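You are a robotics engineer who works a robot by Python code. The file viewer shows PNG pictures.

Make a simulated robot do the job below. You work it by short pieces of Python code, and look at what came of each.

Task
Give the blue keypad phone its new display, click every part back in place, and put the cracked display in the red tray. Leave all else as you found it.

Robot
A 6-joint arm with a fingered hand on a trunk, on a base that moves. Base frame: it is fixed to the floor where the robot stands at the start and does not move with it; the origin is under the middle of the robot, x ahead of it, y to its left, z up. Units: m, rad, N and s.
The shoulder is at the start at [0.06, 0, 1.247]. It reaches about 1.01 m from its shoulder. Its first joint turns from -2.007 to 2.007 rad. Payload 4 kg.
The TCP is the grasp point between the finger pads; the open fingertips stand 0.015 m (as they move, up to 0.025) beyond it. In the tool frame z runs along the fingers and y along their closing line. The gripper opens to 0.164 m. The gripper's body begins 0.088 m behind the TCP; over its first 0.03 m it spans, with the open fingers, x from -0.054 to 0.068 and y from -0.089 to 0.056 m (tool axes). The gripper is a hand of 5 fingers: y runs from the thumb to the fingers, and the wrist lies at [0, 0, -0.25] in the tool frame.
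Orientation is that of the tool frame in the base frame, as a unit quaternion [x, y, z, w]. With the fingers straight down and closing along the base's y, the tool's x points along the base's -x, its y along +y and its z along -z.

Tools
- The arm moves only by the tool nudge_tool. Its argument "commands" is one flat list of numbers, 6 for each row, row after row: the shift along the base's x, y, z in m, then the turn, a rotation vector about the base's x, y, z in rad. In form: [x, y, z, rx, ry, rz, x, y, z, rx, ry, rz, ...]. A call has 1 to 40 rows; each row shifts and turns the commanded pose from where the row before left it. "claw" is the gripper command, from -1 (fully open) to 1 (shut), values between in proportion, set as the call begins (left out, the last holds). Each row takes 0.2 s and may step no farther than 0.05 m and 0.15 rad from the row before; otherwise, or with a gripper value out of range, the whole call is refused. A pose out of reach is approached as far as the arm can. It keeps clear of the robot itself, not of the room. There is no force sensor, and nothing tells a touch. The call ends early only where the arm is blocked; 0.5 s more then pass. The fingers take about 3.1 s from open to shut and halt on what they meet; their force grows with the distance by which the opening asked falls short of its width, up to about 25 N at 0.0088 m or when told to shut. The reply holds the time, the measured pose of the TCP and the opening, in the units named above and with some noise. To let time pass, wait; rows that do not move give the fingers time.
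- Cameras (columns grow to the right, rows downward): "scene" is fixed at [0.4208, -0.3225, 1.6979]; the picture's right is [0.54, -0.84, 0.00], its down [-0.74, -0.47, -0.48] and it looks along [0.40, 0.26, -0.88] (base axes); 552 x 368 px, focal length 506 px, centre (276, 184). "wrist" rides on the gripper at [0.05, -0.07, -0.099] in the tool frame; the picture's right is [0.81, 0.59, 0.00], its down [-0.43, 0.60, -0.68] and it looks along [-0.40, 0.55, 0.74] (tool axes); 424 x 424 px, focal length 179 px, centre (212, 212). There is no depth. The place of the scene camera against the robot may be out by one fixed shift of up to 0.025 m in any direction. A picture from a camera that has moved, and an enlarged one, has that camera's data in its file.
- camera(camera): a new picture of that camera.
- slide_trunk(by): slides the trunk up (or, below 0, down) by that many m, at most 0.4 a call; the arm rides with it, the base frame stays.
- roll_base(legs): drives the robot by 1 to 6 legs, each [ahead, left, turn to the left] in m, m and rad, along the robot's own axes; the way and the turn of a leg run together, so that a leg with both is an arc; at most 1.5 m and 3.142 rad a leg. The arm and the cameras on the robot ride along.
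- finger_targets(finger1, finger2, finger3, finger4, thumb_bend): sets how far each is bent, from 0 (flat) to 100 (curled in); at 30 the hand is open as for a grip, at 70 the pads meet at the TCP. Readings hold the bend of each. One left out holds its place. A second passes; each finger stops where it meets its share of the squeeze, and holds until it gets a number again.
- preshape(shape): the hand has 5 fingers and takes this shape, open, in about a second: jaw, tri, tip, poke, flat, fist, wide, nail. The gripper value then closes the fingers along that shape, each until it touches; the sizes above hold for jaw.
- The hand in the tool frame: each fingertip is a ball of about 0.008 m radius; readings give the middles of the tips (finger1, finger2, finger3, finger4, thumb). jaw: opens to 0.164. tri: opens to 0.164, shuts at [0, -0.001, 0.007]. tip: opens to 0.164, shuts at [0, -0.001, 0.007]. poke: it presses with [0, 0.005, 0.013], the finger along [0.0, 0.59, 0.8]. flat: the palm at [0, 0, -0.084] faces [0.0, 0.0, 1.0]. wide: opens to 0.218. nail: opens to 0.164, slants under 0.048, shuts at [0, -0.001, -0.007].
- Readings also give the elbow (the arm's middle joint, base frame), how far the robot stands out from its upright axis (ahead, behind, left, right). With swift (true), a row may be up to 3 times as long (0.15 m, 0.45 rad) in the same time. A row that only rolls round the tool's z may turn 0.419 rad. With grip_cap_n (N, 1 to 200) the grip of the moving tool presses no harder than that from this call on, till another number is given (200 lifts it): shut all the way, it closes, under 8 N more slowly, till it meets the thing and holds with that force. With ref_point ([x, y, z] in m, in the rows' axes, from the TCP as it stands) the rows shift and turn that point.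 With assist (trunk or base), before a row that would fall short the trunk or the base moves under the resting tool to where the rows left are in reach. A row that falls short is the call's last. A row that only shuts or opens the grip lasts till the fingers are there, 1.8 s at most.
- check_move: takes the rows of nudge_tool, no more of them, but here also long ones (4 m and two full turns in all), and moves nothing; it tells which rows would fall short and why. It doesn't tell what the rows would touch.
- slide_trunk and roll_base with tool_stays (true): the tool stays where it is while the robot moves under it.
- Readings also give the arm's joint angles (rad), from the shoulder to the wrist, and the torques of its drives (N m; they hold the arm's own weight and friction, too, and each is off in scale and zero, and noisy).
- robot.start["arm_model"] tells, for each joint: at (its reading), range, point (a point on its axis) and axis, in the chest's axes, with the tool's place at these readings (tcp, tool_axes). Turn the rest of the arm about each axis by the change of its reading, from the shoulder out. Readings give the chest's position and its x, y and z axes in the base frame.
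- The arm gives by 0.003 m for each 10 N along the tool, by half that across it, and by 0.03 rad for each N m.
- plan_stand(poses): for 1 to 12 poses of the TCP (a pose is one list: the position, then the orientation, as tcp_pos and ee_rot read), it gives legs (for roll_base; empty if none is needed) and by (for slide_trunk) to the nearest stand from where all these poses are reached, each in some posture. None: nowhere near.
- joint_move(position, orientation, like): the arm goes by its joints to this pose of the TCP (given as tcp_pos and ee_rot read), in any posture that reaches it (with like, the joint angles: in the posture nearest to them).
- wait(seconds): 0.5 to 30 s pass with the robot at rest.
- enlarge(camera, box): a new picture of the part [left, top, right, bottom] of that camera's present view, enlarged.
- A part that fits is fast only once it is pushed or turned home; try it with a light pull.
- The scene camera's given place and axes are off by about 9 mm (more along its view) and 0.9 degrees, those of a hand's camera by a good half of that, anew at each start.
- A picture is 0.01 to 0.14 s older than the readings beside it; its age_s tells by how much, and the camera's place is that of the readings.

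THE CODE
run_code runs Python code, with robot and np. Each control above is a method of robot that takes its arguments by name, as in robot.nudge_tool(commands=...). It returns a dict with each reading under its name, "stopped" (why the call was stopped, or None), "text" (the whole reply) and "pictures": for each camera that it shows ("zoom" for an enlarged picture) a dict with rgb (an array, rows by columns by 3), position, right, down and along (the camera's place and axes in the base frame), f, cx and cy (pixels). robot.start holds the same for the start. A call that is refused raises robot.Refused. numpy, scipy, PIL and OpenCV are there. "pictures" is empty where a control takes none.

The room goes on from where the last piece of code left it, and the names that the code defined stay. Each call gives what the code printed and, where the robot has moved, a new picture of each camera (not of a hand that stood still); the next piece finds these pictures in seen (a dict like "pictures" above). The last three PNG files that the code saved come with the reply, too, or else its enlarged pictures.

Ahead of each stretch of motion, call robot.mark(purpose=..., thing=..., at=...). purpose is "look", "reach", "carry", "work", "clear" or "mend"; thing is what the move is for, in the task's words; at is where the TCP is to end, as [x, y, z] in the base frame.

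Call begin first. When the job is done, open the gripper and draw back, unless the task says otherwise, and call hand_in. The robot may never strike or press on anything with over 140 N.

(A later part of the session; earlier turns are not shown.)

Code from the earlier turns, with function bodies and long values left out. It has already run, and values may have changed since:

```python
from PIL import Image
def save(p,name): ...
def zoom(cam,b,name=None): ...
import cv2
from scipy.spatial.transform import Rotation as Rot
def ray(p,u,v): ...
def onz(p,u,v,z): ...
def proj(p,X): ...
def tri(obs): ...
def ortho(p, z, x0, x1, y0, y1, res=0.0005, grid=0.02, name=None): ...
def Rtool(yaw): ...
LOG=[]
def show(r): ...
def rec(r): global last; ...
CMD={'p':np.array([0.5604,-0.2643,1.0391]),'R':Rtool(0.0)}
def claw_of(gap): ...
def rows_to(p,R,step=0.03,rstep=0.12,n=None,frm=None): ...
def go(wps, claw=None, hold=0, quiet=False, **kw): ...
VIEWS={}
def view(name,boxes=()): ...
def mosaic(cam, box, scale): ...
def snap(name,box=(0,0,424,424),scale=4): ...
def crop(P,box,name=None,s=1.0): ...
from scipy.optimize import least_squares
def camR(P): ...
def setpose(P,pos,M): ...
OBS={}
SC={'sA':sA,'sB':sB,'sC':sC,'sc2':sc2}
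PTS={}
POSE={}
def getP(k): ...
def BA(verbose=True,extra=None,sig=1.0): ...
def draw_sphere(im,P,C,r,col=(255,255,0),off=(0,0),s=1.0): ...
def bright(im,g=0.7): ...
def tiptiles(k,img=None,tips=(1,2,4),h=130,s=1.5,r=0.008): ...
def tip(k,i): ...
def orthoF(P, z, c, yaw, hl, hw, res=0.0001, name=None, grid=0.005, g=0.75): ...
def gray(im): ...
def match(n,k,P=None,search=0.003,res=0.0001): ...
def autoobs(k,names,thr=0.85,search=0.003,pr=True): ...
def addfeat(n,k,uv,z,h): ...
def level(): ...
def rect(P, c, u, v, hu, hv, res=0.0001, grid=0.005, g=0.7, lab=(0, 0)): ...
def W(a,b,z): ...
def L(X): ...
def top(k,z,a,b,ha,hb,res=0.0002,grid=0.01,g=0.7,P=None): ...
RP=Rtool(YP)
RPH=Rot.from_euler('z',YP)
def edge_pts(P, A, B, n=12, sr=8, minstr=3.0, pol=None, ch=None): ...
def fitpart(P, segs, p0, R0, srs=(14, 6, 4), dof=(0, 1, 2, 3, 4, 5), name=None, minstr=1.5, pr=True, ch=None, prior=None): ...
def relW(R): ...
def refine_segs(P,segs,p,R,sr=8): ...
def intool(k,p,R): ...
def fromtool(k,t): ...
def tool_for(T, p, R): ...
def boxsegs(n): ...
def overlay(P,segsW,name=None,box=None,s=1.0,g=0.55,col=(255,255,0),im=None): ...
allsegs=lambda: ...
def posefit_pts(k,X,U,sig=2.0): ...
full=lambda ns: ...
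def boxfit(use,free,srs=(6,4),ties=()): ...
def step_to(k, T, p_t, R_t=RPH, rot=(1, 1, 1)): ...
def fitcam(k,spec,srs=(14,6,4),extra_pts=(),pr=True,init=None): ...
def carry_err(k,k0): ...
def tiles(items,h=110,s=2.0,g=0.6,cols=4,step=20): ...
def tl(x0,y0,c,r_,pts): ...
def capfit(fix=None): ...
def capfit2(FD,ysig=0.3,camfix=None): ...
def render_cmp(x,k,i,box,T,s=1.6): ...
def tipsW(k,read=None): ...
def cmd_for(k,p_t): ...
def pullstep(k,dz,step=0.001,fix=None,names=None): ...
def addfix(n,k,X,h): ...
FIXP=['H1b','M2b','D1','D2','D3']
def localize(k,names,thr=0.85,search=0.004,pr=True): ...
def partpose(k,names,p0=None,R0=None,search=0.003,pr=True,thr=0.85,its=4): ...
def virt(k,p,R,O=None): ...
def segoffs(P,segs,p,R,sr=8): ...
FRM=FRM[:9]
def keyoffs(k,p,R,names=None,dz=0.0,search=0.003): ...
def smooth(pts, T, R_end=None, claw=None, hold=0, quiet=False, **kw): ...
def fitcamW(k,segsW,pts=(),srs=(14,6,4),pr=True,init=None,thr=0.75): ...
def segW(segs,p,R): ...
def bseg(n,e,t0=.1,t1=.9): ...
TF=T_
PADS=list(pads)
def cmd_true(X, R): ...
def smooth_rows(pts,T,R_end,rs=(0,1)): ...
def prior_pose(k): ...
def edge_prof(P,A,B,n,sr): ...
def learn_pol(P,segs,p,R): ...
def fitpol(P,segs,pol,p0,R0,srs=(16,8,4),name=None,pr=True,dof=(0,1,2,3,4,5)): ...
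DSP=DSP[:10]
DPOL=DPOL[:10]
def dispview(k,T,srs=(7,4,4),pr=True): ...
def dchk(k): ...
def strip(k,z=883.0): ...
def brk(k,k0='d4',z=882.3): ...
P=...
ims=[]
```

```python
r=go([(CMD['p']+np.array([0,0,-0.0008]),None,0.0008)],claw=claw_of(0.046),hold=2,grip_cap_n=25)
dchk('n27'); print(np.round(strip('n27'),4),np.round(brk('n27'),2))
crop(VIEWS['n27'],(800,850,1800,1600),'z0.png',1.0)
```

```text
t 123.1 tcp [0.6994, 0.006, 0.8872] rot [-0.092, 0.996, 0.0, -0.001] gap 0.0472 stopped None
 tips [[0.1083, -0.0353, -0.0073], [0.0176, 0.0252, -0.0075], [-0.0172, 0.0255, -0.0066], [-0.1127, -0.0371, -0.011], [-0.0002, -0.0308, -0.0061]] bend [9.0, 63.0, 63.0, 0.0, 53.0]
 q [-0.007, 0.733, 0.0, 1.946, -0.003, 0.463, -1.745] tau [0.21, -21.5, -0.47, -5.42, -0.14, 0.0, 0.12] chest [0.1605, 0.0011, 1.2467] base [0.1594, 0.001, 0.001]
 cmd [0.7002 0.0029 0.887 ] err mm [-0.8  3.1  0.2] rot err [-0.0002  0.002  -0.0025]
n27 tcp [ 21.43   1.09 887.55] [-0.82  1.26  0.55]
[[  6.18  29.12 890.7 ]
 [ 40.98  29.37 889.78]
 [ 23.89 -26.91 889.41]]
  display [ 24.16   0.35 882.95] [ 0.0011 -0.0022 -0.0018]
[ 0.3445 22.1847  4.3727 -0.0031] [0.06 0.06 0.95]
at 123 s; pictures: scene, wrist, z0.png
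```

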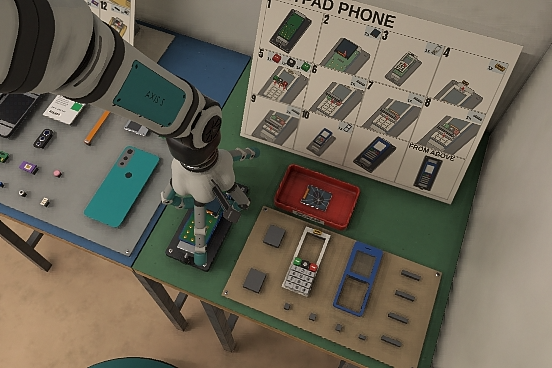

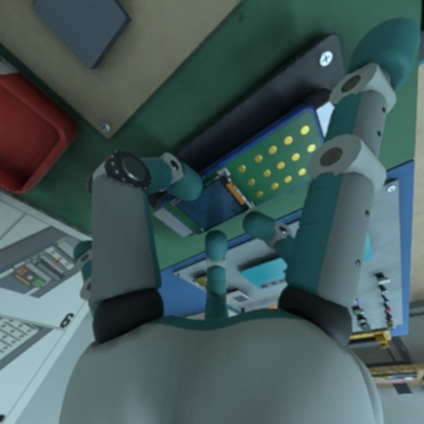

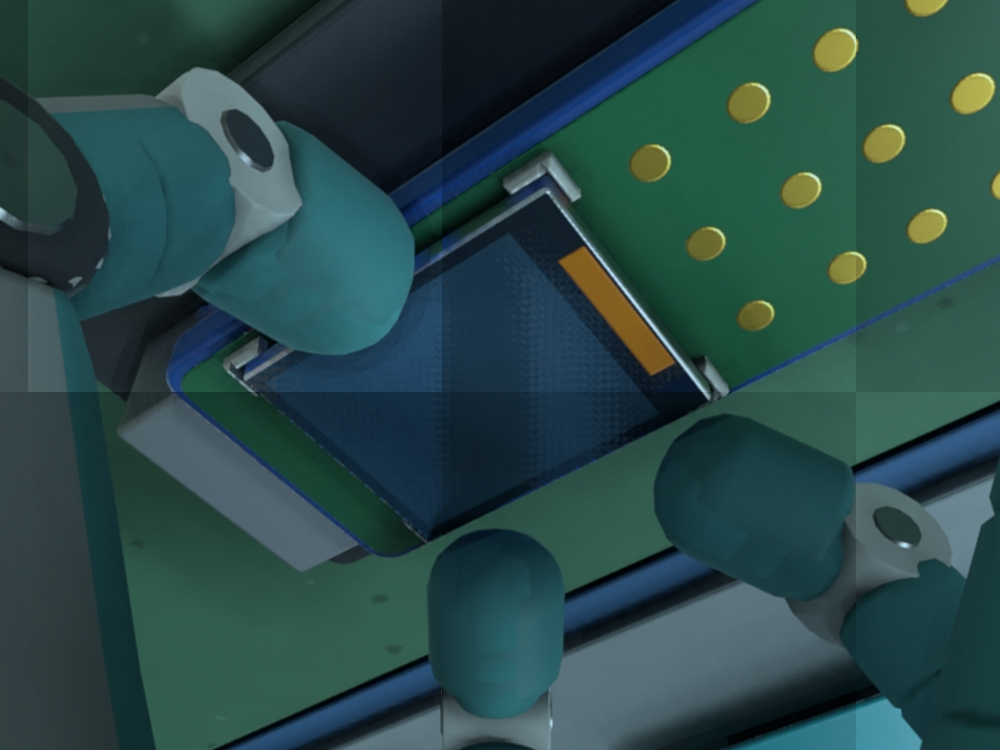

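```python
robot.mark(purpose='mend',thing='new display',at=[float(x) for x in W(21.6,1.5,910)])
r=go([(W(22.1,0.3,885.6),RP,0.002)],quiet=True)
r=go([],claw=claw_of(0.034),hold=2,grip_cap_n=4,quiet=True)
dchk('n28')
r=go([(W(22.1,0.3,889),RP,0.002),(W(22.1,0.3,910),RP,0.007)])
p,R=fitpol(getP('n28'),DSP,DPOL,W(24.1,0.3,883.0),RPH,srs=(7,4),pr=False); T_=intool('n28',p,R)
T_=dispview('n29',T_)
crop(VIEWS['n29'],(800,650,1800,1600),'z0.png',1.0)
```

```text
n28 tcp [ 21.22   2.26 886.21] [-1.23  1.76  0.61]
[[  8.65  26.89 890.66]
 [ 38.25  27.25 889.94]
 [ 22.89 -25.23 889.97]]
  display [ 24.11   0.26 882.96] [ 0.0003 -0.0022  0.0016]
t 126.4 tcp [0.7003, 0.005, 0.909] rot [-0.092, 0.996, 0.0, -0.001] gap 0.0395 stopped None
 tips [[0.0991, -0.0309, 0.0004], [0.0152, 0.021, -0.008], [-0.0152, 0.0217, -0.0077], [-0.0969, -0.0322, 0.0014], [0.0006, -0.0303, -0.008]] bend [17.0, 67.0, 67.0, 20.0, 53.0]
 q [-0.007, 0.682, 0.0, 1.96, -0.002, 0.499, -1.745] tau [0.21, -20.75, -0.73, -6.04, -0.07, 0.09, 0.09] chest [0.1604, 0.001, 1.2467] base [0.1594, 0.001, 0.001]
 cmd [0.7002 0.0035 0.91  ] err mm [ 0.1  1.5 -1. ] rot err [-0.0002  0.002  -0.0025]
n29 tcp [ 21.69   1.28 909.45] [-0.59  0.88 -0.55] 18
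fit n 103 med 0.11 [(0, 13, 0.0), (1, 4, 0.2), (2, 4, 0.0), (3, 21, -0.0), (4, 22, -0.1), (5, 7, -0.0), (6, 13, -0.0), (7, 10, -0.1), (8, 3, 0.3), (9, 6, 0.1)]
 display [ 24.59  -1.38 906.16] [ 0.032  0.006 -0.002]
at 126 s; pictures: scene, wrist, z0.png
```

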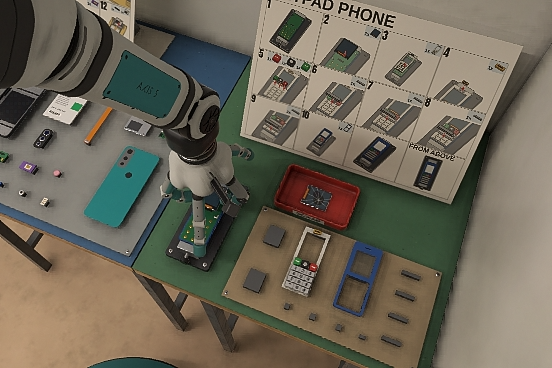

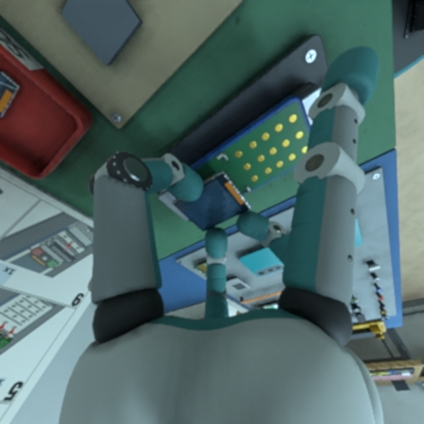

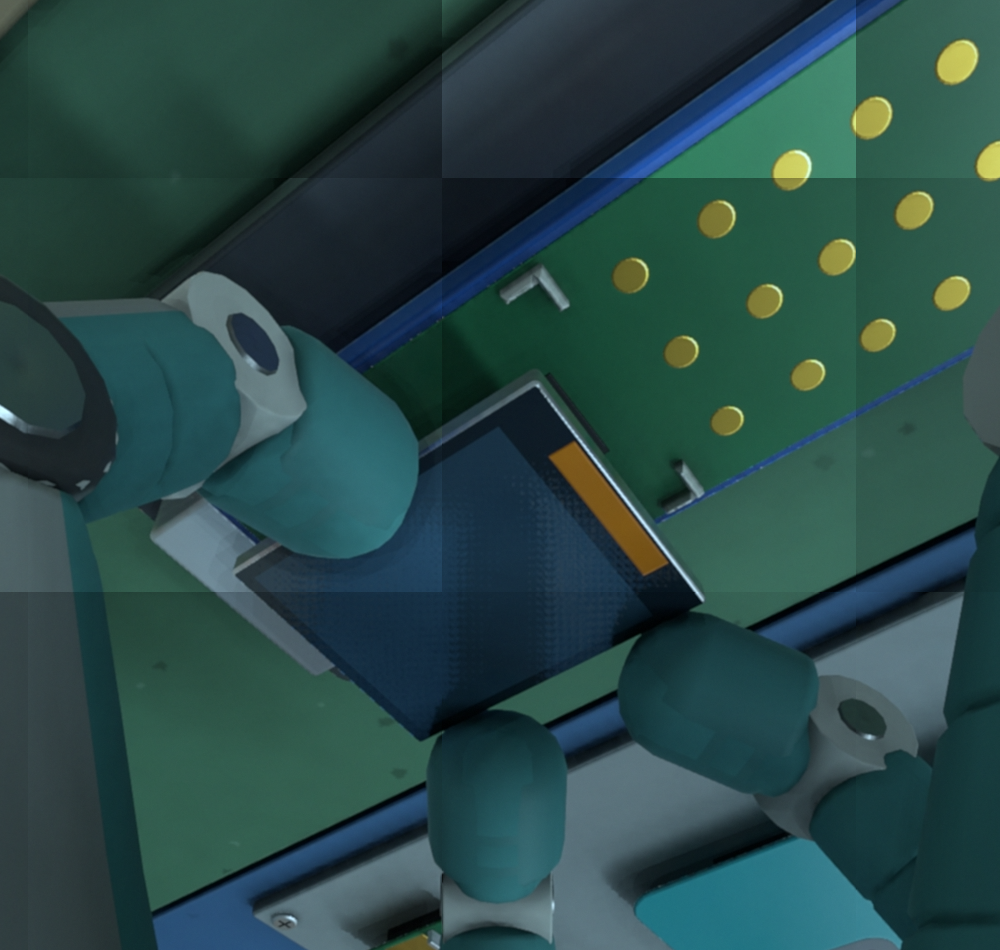

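```python
r=rec(robot.finger_targets(finger1=0,finger4=0))
T_=dispview('n30',T_,pr=False)
cp,cR=step_to('n30',T_,W(23.75,-0.3,887.3),rot=(1,1,1))
robot.mark(purpose='carry',thing='new display',at=[float(x) for x in cp-np.array([0,0,0.003])])
r=smooth([cp],1.2,R_end=cR,quiet=True)
T_=dispview('n31',T_,pr=False)
crop(VIEWS['n31'],(800,750,1800,1600),'z0.png',1.0)
```

```text
n30 tcp [ 21.73   1.58 909.67] [-0.6   1.19 -0.33] 17
 display [ 24.43  -1.44 906.1 ] [ 0.0187 -0.0065  0.0072]
n31 tcp [ 20.58   3.28 890.99] [-1.19  1.56 -0.17] 13
 display [ 23.96   1.33 886.39] [ 0.021  -0.0246 -0.0036]
at 129 s; pictures: scene, wrist, z0.png
```

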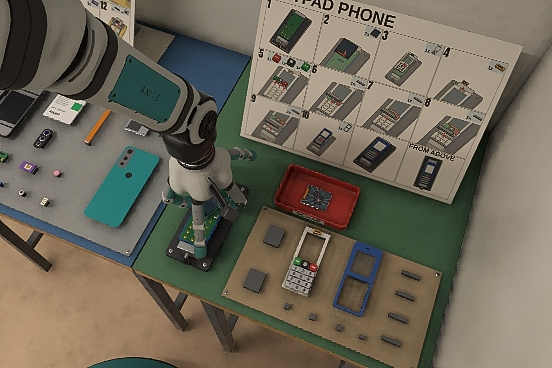

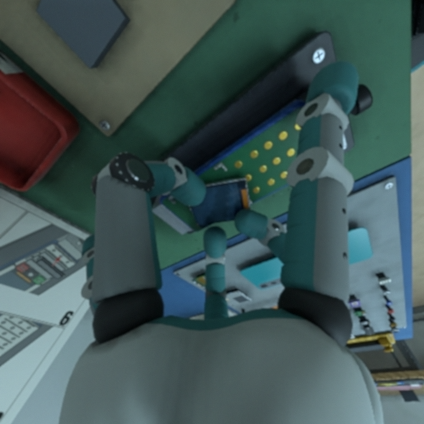

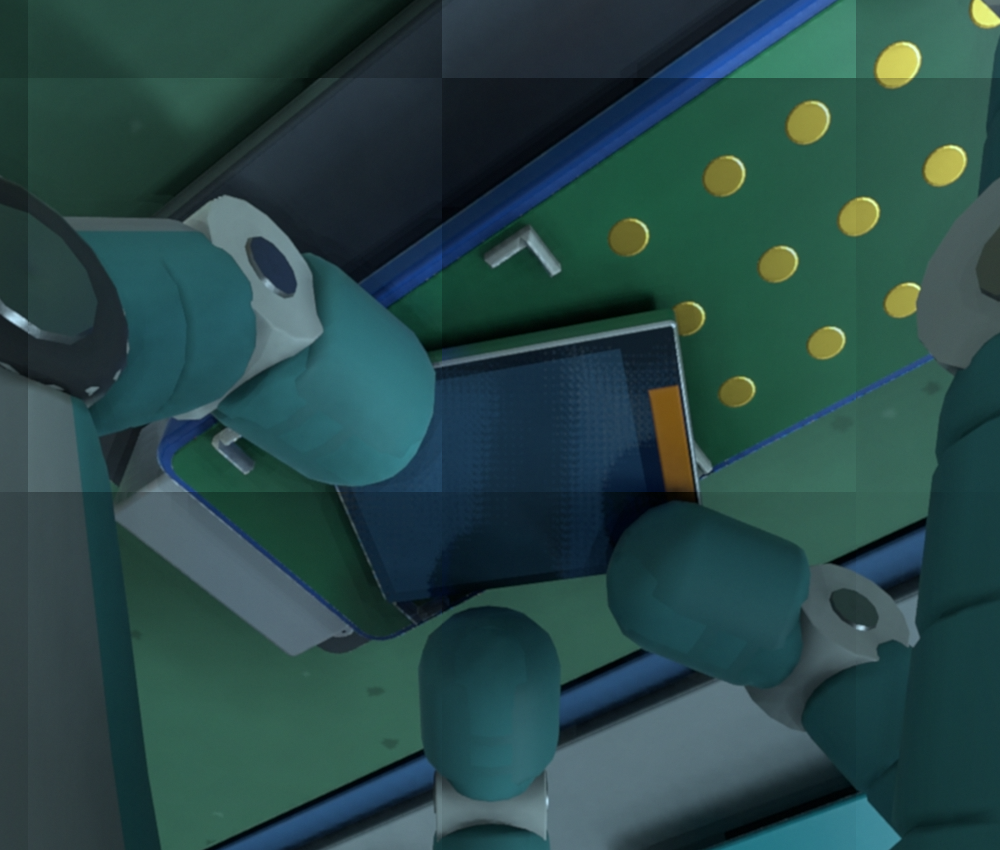

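```python
show(last); show(LOG[-2])
print(tipsW('n31'))
ims=[]
for k,z in [('n30',906),('n31',884)]:
    im=top(k,z,20,0,45,45,res=0.00013,grid=0.01,g=0.6); cv2.putText(im,k,(150,60),0,1,(255,255,0),2); ims.append(im)
Image.fromarray(np.hstack(ims)).save('z0.png')
P=mosaic('scene',(150,180,250,280),6); SC['m1']=P; Image.fromarray(cv2.resize(bright(P['rgb']),None,fx=1.6,fy=1.6)).save('z1.png')
print(DSP)
```

```text
t 129.1 tcp [0.6981, 0.0056, 0.89] rot [-0.088, 0.996, -0.009, -0.004] gap 0.079 stopped None
 tips [[0.0927, -0.0299, 0.0036], [0.0158, 0.0174, -0.0095], [-0.0153, 0.02, -0.0086], [-0.1056, -0.0349, -0.0052], [-0.0004, -0.0271, -0.0092]] bend [22.0, 69.0, 68.0, 12.0, 54.0]
 q [-0.021, 0.724, 0.0, 1.95, -0.044, 0.471, -1.689] tau [0.49, -21.73, -0.95, -5.34, -0.05, 0.0, 0.14] chest [0.1604, 0.0012, 1.2467] base [0.1594, 0.001, 0.001]
t 127.4 tcp [0.7003, 0.0053, 0.9093] rot [-0.092, 0.996, 0.0, -0.001] gap 0.0823 stopped None
 tips [[0.0959, -0.0312, 0.0021], [0.0152, 0.021, -0.008], [-0.0152, 0.0217, -0.0077], [-0.1035, -0.0344, -0.0037], [-0.0003, -0.0315, -0.0065]] bend [19.0, 67.0, 66.0, 15.0, 53.0]
 q [-0.009, 0.681, 0.0, 1.96, -0.002, 0.501, -1.745] tau [0.22, -20.75, -0.54, -6.04, -0.19, 0.03, 0.12] chest [0.1604, 0.0011, 1.2467] base [0.1594, 0.001, 0.001]
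[[-70.1  -23.19 884.26]
 [  7.29  23.69 895.9 ]
 [ 38.4   26.01 894.73]
 [128.21 -29.72 891.75]
 [ 23.11 -20.94 896.34]]
[((-19.7, -10, 0), (-19.7, 10, 0)), ((-23, 11.15, 0), (-20.2, 11.15, 0)), ((-23, -11.15, 0), (-20.2, -11.15, 0)), ((-17.37, -16, 0), (-17.37, 16, 0)), ((-15, 17.77, 0), (20, 17.77, 0)), ((-16, -17.77, 0), (-4, -17.77, 0)), ((21.68, -5, 0), (21.68, 16, 0)), ((-22, -19.55, 0), (-6, -19.55, 0)), ((8, -17.77, 0), (20, -17.77, 0)), ((21.68, -16, 0), (21.68, -6, 0))]
at 129 s; pictures: z0.png, z1.png
```

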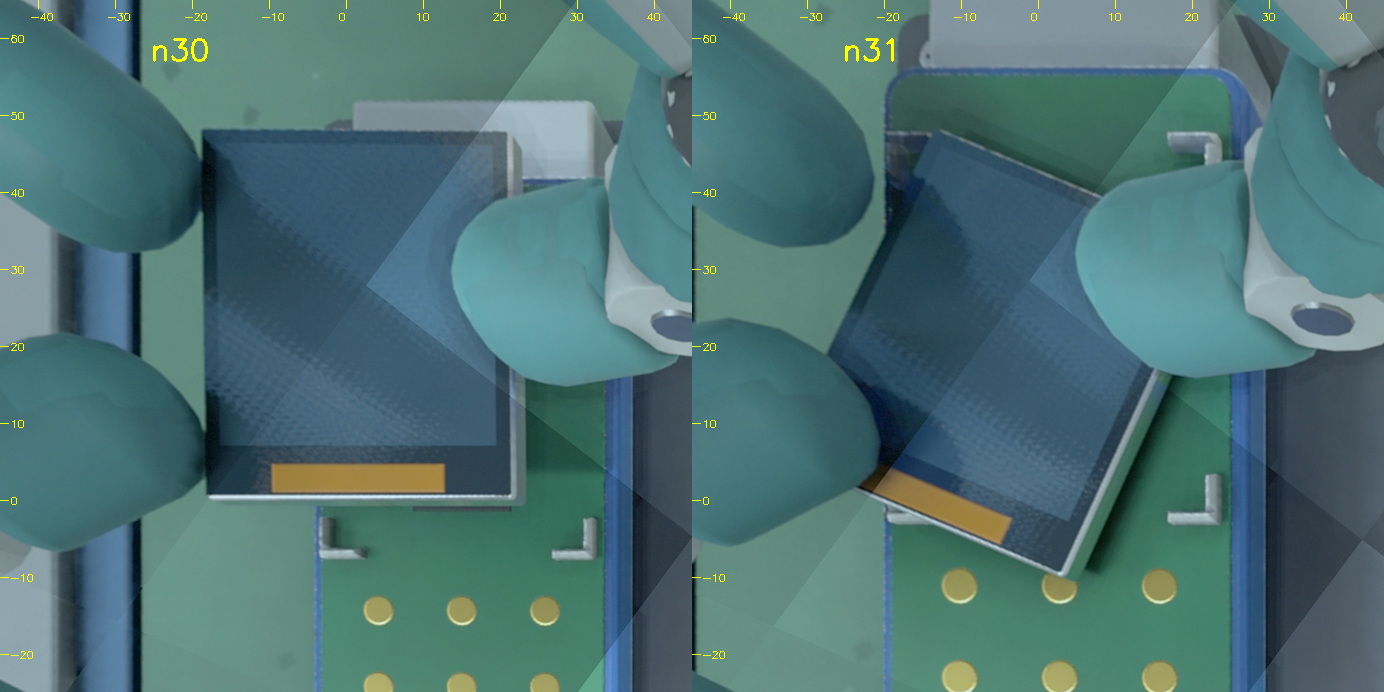

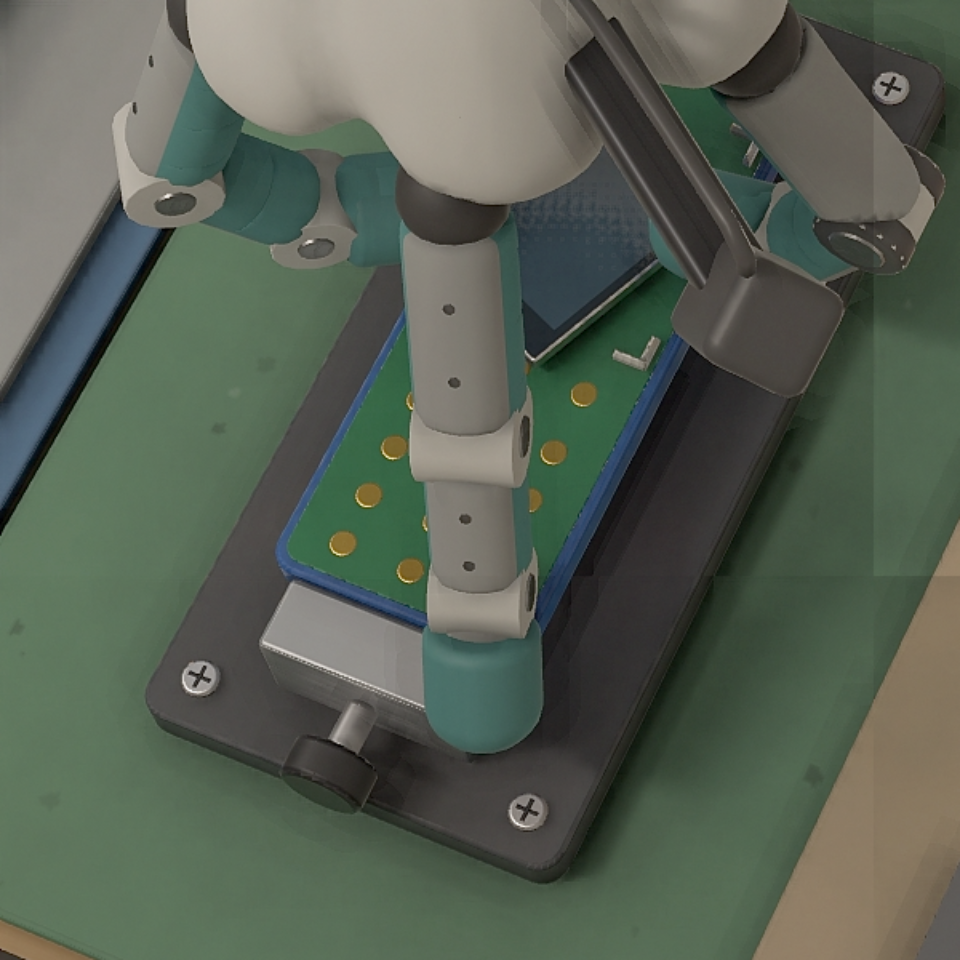

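```python
P=getP('n31')
p,R=W(19.3,4.8,884),RPH*Rot.from_rotvec([0.03,0,-0.43])
segs=[DSP[i] for i in [0,2,3,4,5,6,7,9]]; pol=[DPOL[i] for i in [0,2,3,4,5,6,7,9]]
p,R=fitpol(P,segs,pol,p,R,srs=(16,10,6,4),name='z0.png')
print(L(p),relW(R)); DLAY=(p,R)
for c in [(-23.7,-19.55),(-23.7,19.55),(23.7,19.55),(23.7,-19.55),(0,19.55),(0,-19.55)]:
    print(c,L(p+R.apply(np.array([c[0],c[1],0])*1e-3)))
overlay(getP('m1'),segW(DSP,p,R)+segW([((-23.7,-19.55,0),(-23.7,19.55,0)),((-23.7,-19.55,0),(23.7,-19.55,0))],p,R),'z1.png',(250,50,520,300),4)
print(robot.start['arm_model'] if False else '')
```

```text
fit n 79 med 0.26 [(0, 12, -0.1), (1, 4, -0.6), (2, 15, 0.3), (3, 16, 0.1), (4, 8, -0.1), (5, 14, -0.1), (6, 10, 0.2)]
[ 18.15   1.16 889.63] [-0.0468  0.051  -0.4042]
(-23.7, -19.55) [-11.27  -7.45 891.67]
(-23.7, 19.55) [  4.05  28.45 889.49]
(23.7, 19.55) [ 47.57   9.77 887.59]
(23.7, -19.55) [ 32.25 -26.14 889.76]
(0, 19.55) [ 25.81  19.11 888.54]
(0, -19.55) [ 10.49 -16.8  890.72]
at 129 s; pictures: z0.png, z1.png
```

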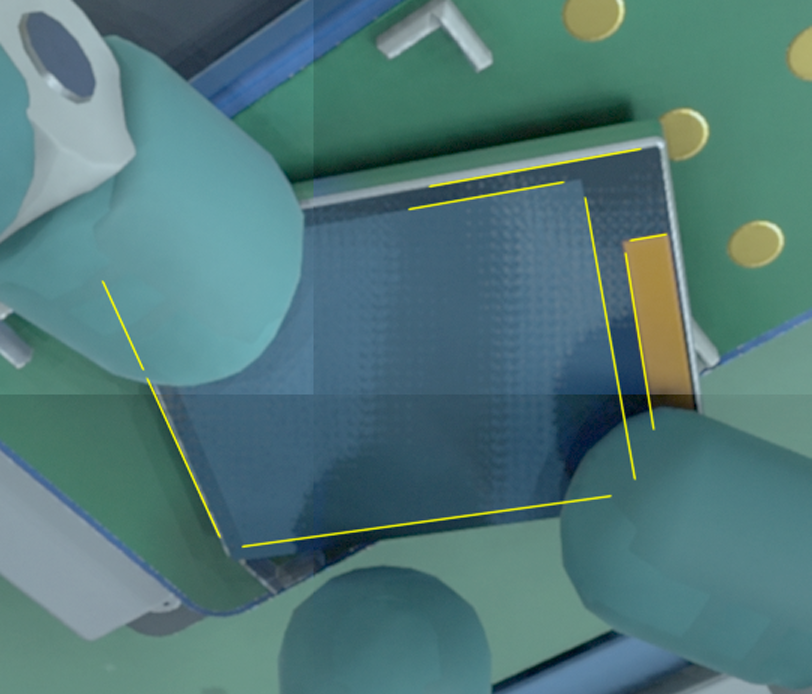

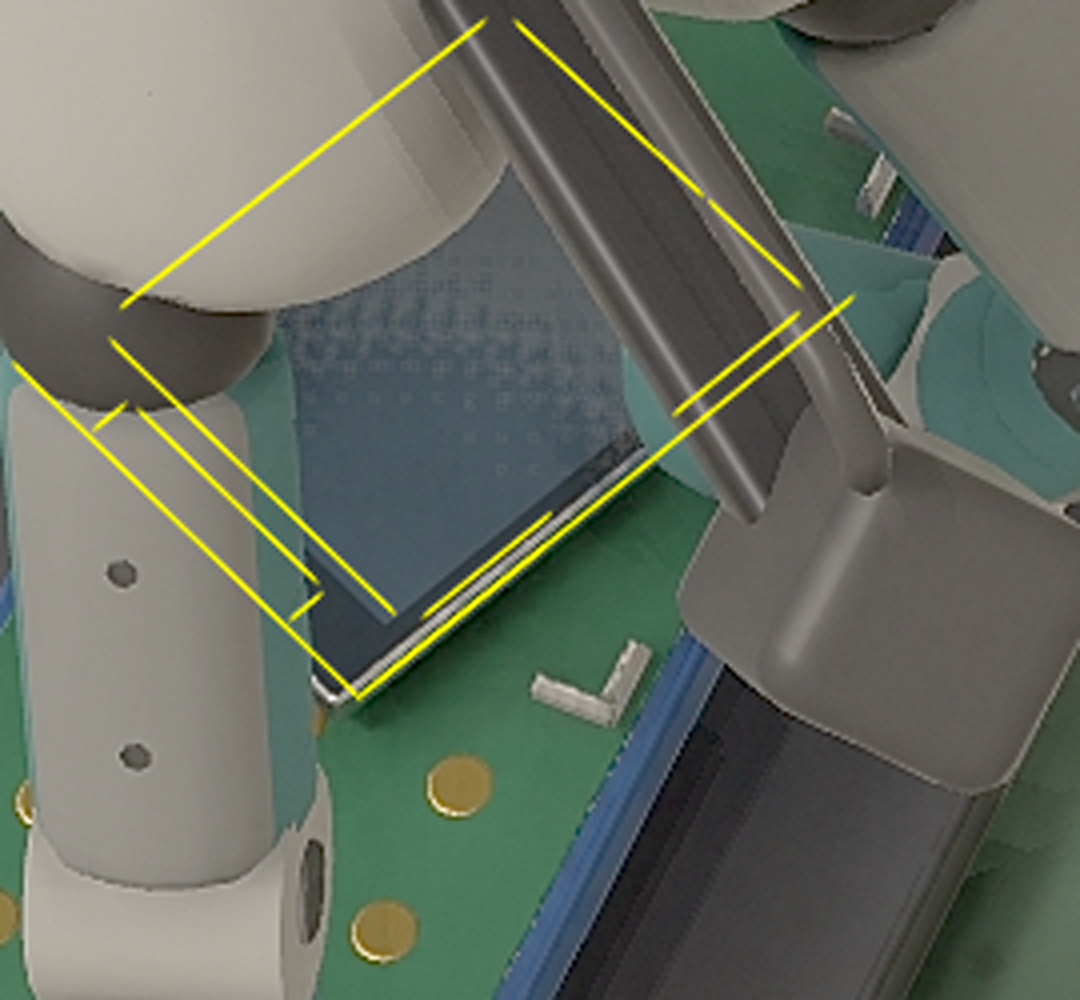

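```python
P=getP('n31')
im=tiles([('n31',1455,1110),('n31',1190,1345),('n31',1440,1290),('n31',1150,1250)],h=70,s=5,g=0.5,cols=2,step=10)
Image.fromarray(im).save('z0.png')
im=tiles([('m1',345,210)],h=50,s=7,g=0.6,cols=1,step=10); Image.fromarray(im).save('z1.png')
```

```text
at 129 s; pictures: z0.png, z1.png
```

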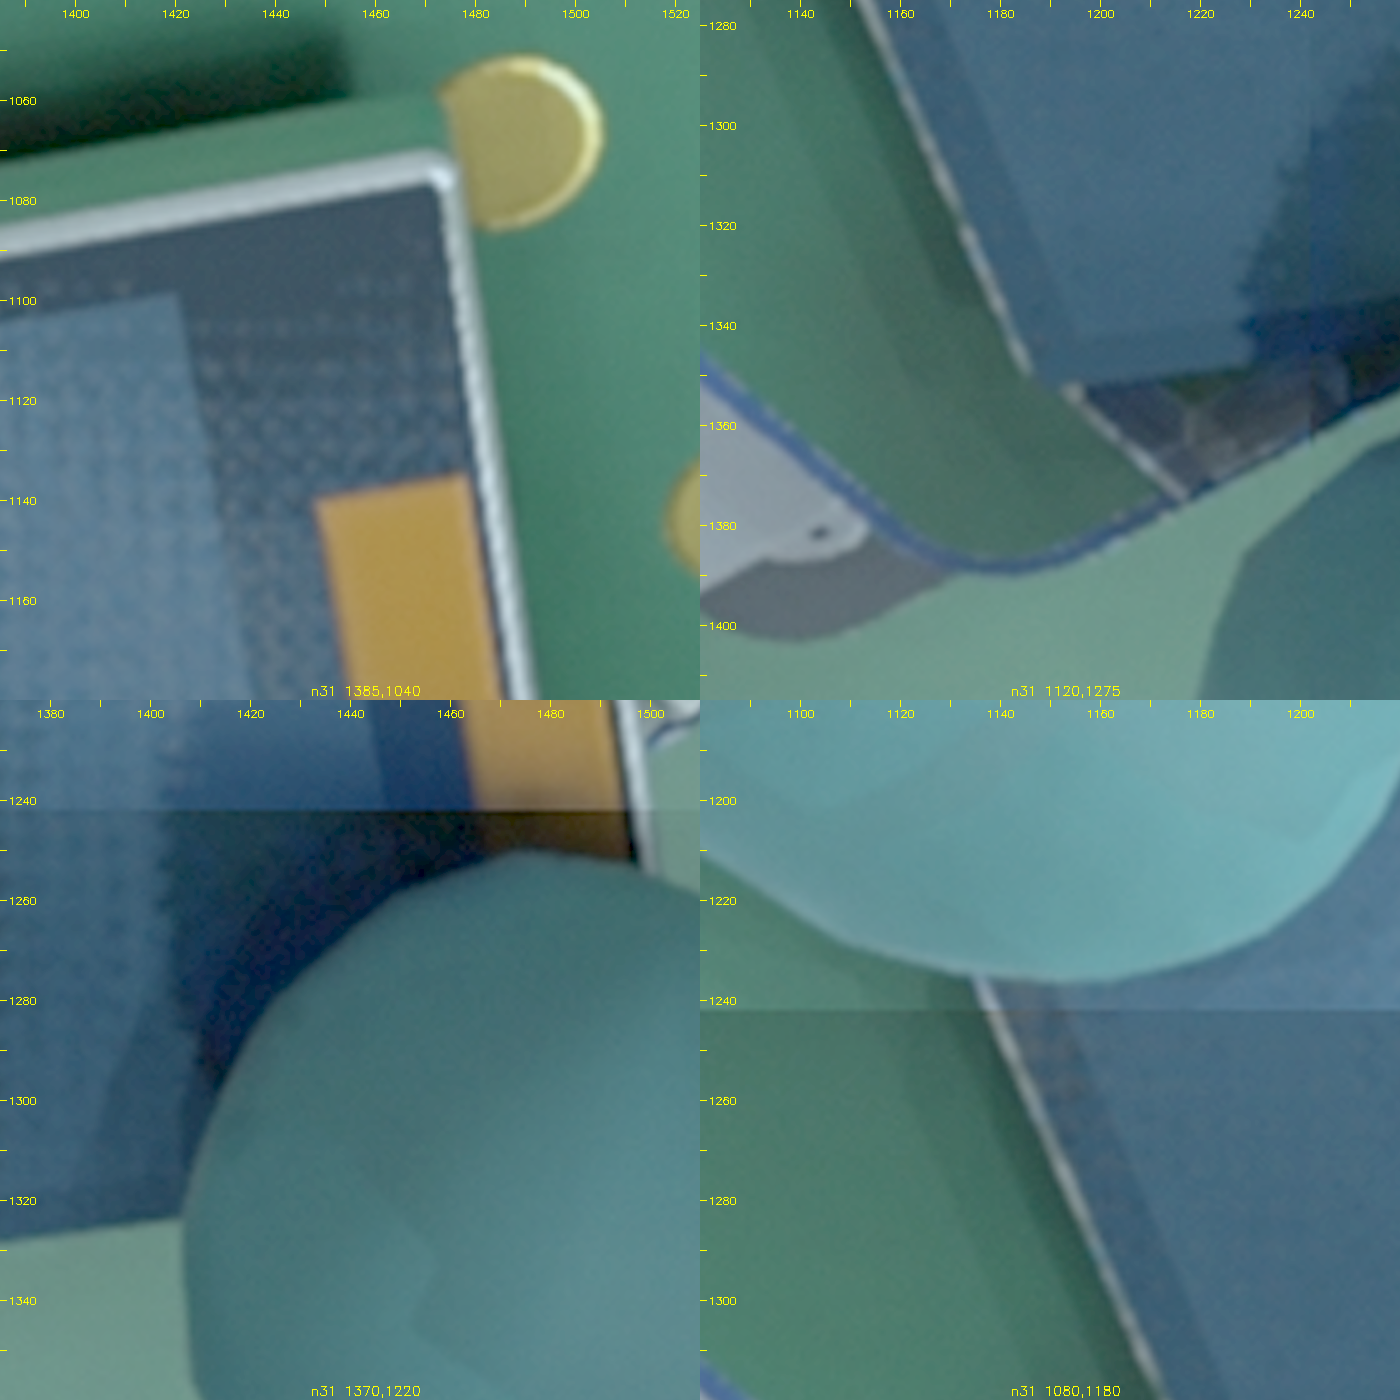

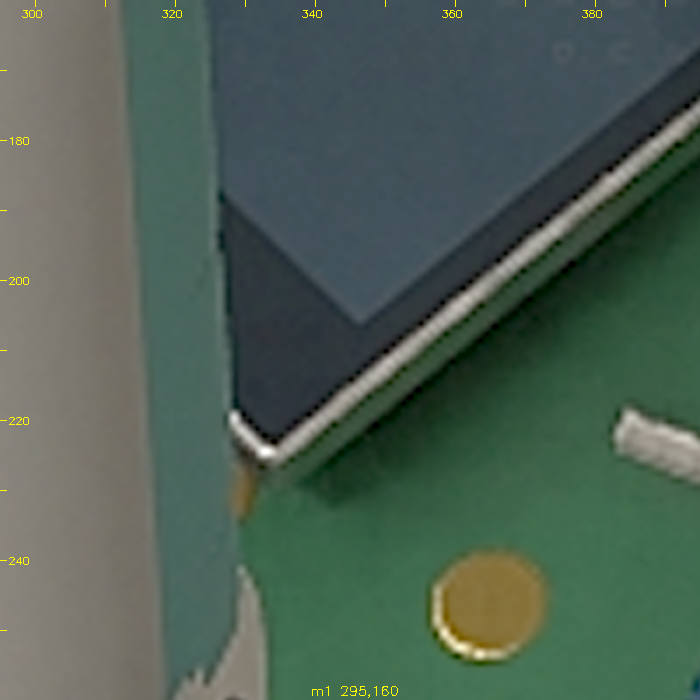

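```python
P=getP('n31'); S=getP('m1')
soff=np.array([365.2,246.3])-proj(S,PTS['p11']); print('scene off',soff)
obs=[(P,(-19.7,-11.15),(1447.8,1139.6)),(P,(-17.37,-17.77),(1420.3,1098.3)),(P,(21.68,17.77),(1194.5,1343)),(P,(-23.6,-19.55),(1472,1076.5)),(P,(23.6,19.55),(1188,1353)),
     (S,(-17.37,-17.77),np.array([346.6,206.2])-soff),(S,(-23.6,-19.55),np.array([333.4,223.8])-soff)]
def f(x):
    p=W(*x[:3]);R=RPH*Rot.from_rotvec(x[3:]*0.01)
    return np.concatenate([(proj(Q,p+R.apply(np.array([m[0],m[1],0])*1e-3))-u)*(1 if Q is P else 2) for Q,m,u in obs])
s=least_squares(f,[19,4,884,0,0,-42]); print(s.x,np.round(s.fun,1))
p=W(*s.x[:3]);R=RPH*Rot.from_rotvec(s.x[3:]*0.01)
p2,R2=fitpol(P,segs,pol,p,R,srs=(4,4),name='z0.png'); print(L(p2),relW(R2))
for c in [(-23.7,-19.55),(-23.7,19.55),(23.7,19.55),(23.7,-19.55),(0,19.55),(0,-19.55)]:
    print(c,L(p+R.apply(np.array([c[0],c[1],0])*1e-3)),L(p2+R2.apply(np.array([c[0],c[1],0])*1e-3)))
DLAY=(p,R)
```

```text
scene off [ 0.2299227  -0.49923055]
[ 19.67797191   5.07165576 884.32819449   1.05872114   5.03849086 -39.64134684] [ 0.2 -0.   0.6  0.1  1.1  0.1 -0.6 -0.1 -1.2 -0.1 -0.9  0.4  1.  -0.4]
fit n 77 med 0.09 [(0, 12, 0.0), (1, 4, 0.0), (2, 15, -0.1), (3, 16, 0.0), (4, 8, -0.1), (5, 12, -0.0), (6, 10, 0.1)]
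[ 19.68   5.03 884.36] [ 0.0135  0.0554 -0.3942]
(-23.7, -19.55) [ -9.71  -3.82 885.53] [ -9.68  -3.93 885.65]
(-23.7, 19.55) [  5.4   32.25 885.55] [  5.34  32.17 885.75]
(23.7, 19.55) [ 49.06  13.96 883.13] [ 49.04  13.99 883.07]
(23.7, -19.55) [ 33.96 -22.1  883.11] [ 34.01 -22.11 882.98]
(0, 19.55) [ 27.23  23.1  884.34] [ 27.19  23.08 884.41]
(0, -19.55) [ 12.13 -12.96 884.32] [ 12.17 -13.02 884.32]
at 129 s; pictures: z0.png
```

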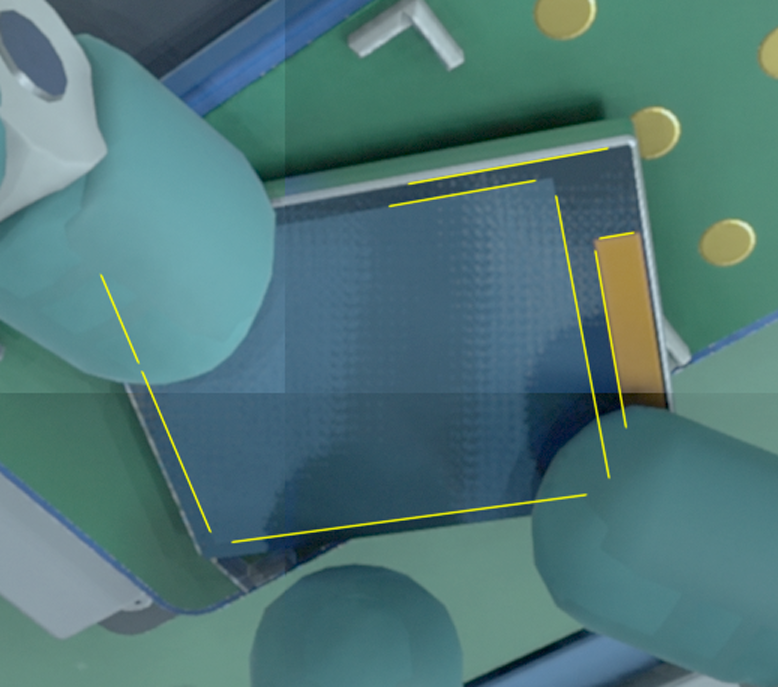

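```python
DLAY=(p2,R2)
Rg=R2*RPH.inv()*RP; pg=p2+R2.apply(np.array([-6.3,1.2,2.3])*1e-3); print(L(pg))
off=RPH.apply(np.array([-0.8,1.5,-0.2])*1e-3)
robot.mark(purpose='mend',thing='new display',at=[float(x) for x in pg])
r=go([(CMD['p']+np.array([0,0,0.003]),None,0.003)]+[],claw=claw_of(0.048),grip_cap_n=25,quiet=True)
r=smooth([pg-off+np.array([0,0,0.0055])],1.2,R_end=Rg)
P=snap('n32',(0,0,400,300),6); localize('n32',FIXP+PADS,thr=0.8,pr=False); print(L(POSE['n32'][0]),np.round(RPH.inv().apply(POSE['n32'][0]-CMD['p'])*1e3,2),len(OBS['n32']))
p,R=fitpol(getP('n32'),DSP,DPOL,*DLAY,srs=(6,4,4)); print(L(p),relW(R))
print(np.round(R.inv().apply([W(*t)-p for t in tipsW('n32')])*1e3,1), np.round((POSE['n32'][1]*Rg.inv()).as_rotvec(),4))
crop(VIEWS['n32'],(800,750,1800,1600),'z0.png',1.0)
```

```text
[ 14.45   8.5  887.02]
t 131.4 tcp [0.692, 0.0108, 0.8929] rot [0.104, 0.994, 0.004, -0.028] gap 0.048 stopped None
 tips [[0.1133, -0.0371, -0.012], [0.0195, 0.0258, -0.0075], [-0.0179, 0.0261, -0.0082], [-0.1129, -0.036, -0.0109], [-0.0002, -0.0321, -0.0067]] bend [0.0, 63.0, 63.0, 0.0, 52.0]
 q [-0.01, 0.73, 0.0, 1.934, 0.033, 0.529, -1.382] tau [0.3, -20.7, -0.8, -5.89, -0.03, 0.15, 0.12] chest [0.1605, 0.001, 1.2467] base [0.1594, 0.001, 0.001]
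 cmd [0.6922 0.0088 0.8927] err mm [-0.2  2.   0.2] rot err [-0.0002  0.     -0.001 ]
[ 13.85   9.6  892.35] [-1.4   2.6  -0.37] 15
fit n 101 med 0.07 [(0, 13, 0.1), (1, 4, 0.4), (2, 4, -0.0), (3, 21, -0.0), (4, 23, -0.0), (5, 5, 0.0), (6, 12, 0.0), (7, 8, -0.1), (8, 5, 0.0), (9, 6, -0.0)]
[ 19.83   4.71 884.34] [ 0.0083  0.0524 -0.3985]
[[-118.8  -32.4   14.9]
 [ -25.1   30.7   10.8]
 [  12.3   31.1   11.6]
 [ 107.4  -30.8   14.4]
 [  -5.2  -27.1    9.9]] [-0.0031 -0.006  -0.0018]
at 131 s; pictures: scene, wrist, z0.png
```

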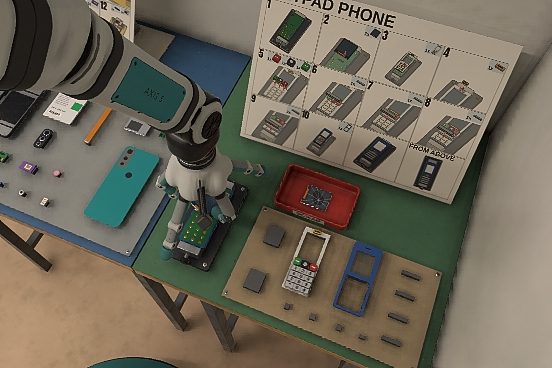

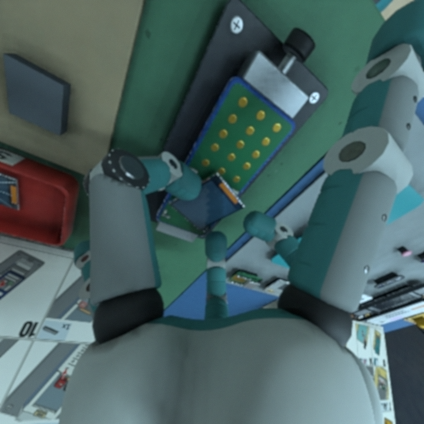

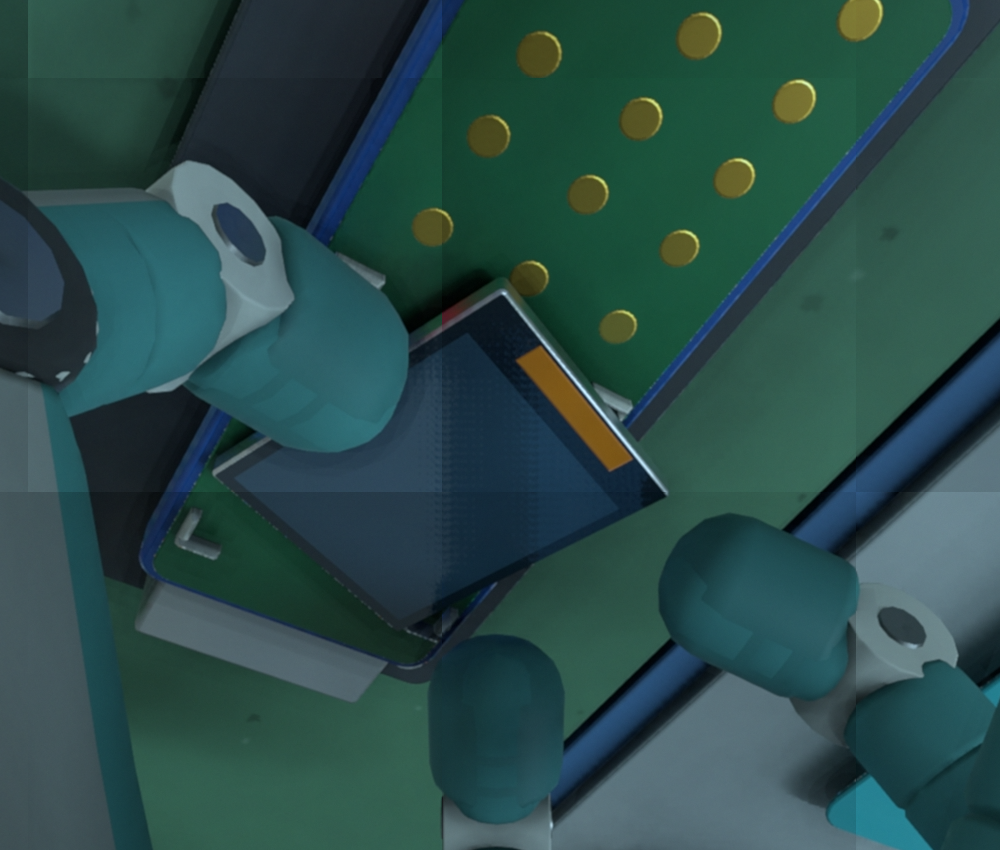

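```python
DLAY=(p,R)
r=go([(CMD['p']+R.apply(np.array([1.4,-1.2,-5.6])*1e-3),None,0.002)],quiet=True)
P=snap('n33',(0,0,400,300),6); localize('n33',FIXP+PADS,thr=0.8,pr=False); print(L(POSE['n33'][0]),np.round(RPH.inv().apply(POSE['n33'][0]-CMD['p'])*1e3,2),len(OBS['n33']))
p,R=fitpol(getP('n33'),DSP,DPOL,*DLAY,srs=(6,4,4)); print(L(p),relW(R))
print(np.round(R.inv().apply([W(*t)-p for t in tipsW('n33')])*1e3,1), np.round(R.inv().apply(POSE['n33'][0]-p)*1e3,2))
crop(VIEWS['n33'],(800,750,1800,1600),'z0.png',1.0)
```

```text
[ 14.22   8.06 887.08] [-1.57  2.6   0.03] 16
fit n 108 med 0.07 [(0, 13, 0.1), (1, 4, 0.4), (2, 4, 0.0), (3, 21, -0.1), (4, 22, -0.0), (5, 8, -0.1), (6, 12, -0.0), (7, 10, -0.1), (8, 8, 0.1), (9, 6, 0.0)]
[ 19.79   4.9  884.66] [ 0.0012  0.0448 -0.3967]
[[-117.3  -34.1    9.6]
 [ -23.8   29.3    5.4]
 [  13.6   29.7    6.1]
 [ 108.9  -31.9    8.9]
 [  -3.9  -29.3    5.3]] [-6.46  0.74  2.14]
at 132 s; pictures: scene, wrist, z0.png
```

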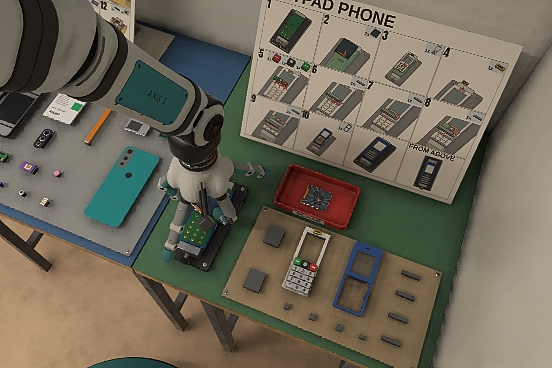

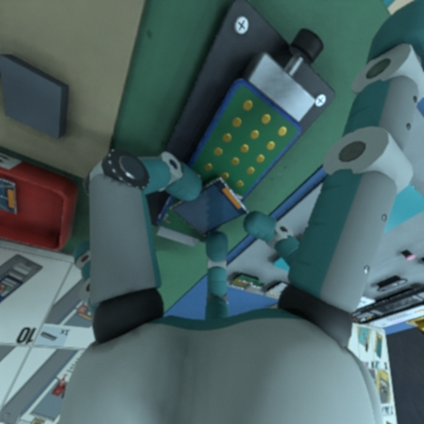

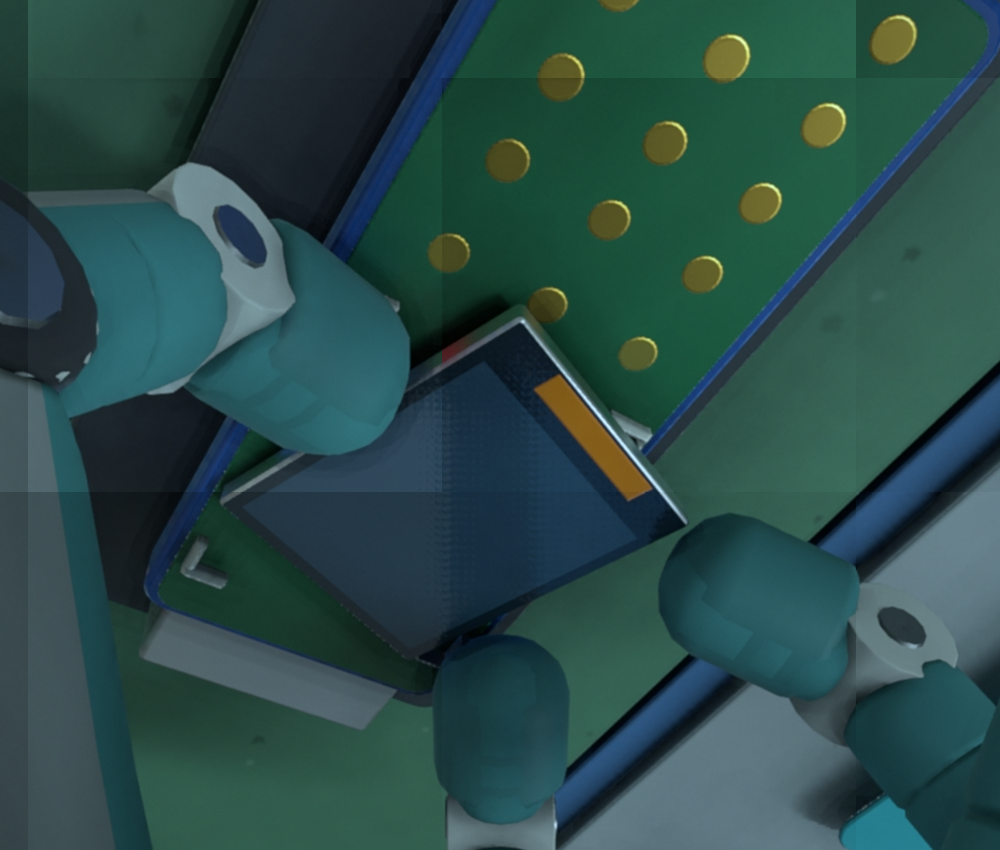

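```python
DLAY=(p,R)
r=go([],claw=claw_of(0.030),hold=3,grip_cap_n=8)
P=snap('n34',(0,0,400,300),6); localize('n34',FIXP+PADS,thr=0.8,pr=False); print(L(POSE['n34'][0]),np.round(RPH.inv().apply(POSE['n34'][0]-CMD['p'])*1e3,2),len(OBS['n34']))
p,R=fitpol(getP('n34'),DSP,DPOL,*DLAY,srs=(10,6,4,4),name='z0.png'); print(L(p),relW(R))
print(np.round(R.inv().apply([W(*t)-p for t in tipsW('n34')])*1e3,1), np.round(R.inv().apply(POSE['n34'][0]-p)*1e3,2))
T_=intool('n34',p,R)
```

```text
t 133.6 tcp [0.692, 0.0096, 0.8872] rot [0.102, 0.994, 0.004, -0.027] gap 0.0391 stopped None
 tips [[0.1079, -0.0349, -0.0072], [0.0152, 0.0228, -0.0071], [-0.0151, 0.0224, -0.0084], [-0.1085, -0.035, -0.0074], [0.0005, -0.0293, -0.0069]] bend [10.0, 65.0, 66.0, 10.0, 54.0]
 q [-0.009, 0.744, 0.0, 1.927, 0.031, 0.524, -1.386] tau [-0.33, -21.19, -0.54, -5.19, -0.14, 0.09, 0.21] chest [0.1603, 0.0009, 1.2467] base [0.1595, 0.001, 0.001]
 cmd [0.6931 0.0074 0.8871] err mm [-1.1  2.2  0.1] rot err [-0.0003 -0.002   0.003 ]
[ 14.35   7.9  887.36] [-1.44  2.44  0.3 ] 16
fit n 96 med 0.07 [(0, 13, -0.0), (1, 4, 0.3), (2, 4, 0.0), (3, 21, 0.0), (4, 22, -0.0), (5, 4, -0.1), (6, 10, -0.0), (7, 7, -0.1), (8, 5, 0.1), (9, 6, 0.0)]
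[ 19.78   4.67 884.61] [ 0.0731  0.0053 -0.3803]
[[-112.1  -29.2   11.2]
 [ -18.8   27.1    4. ]
 [  11.5   26.3    4.3]
 [ 104.2  -32.3    4.1]
 [  -4.7  -25.1    6.9]] [-6.29  1.16  2.56]
at 134 s; pictures: scene, wrist, z0.png
```

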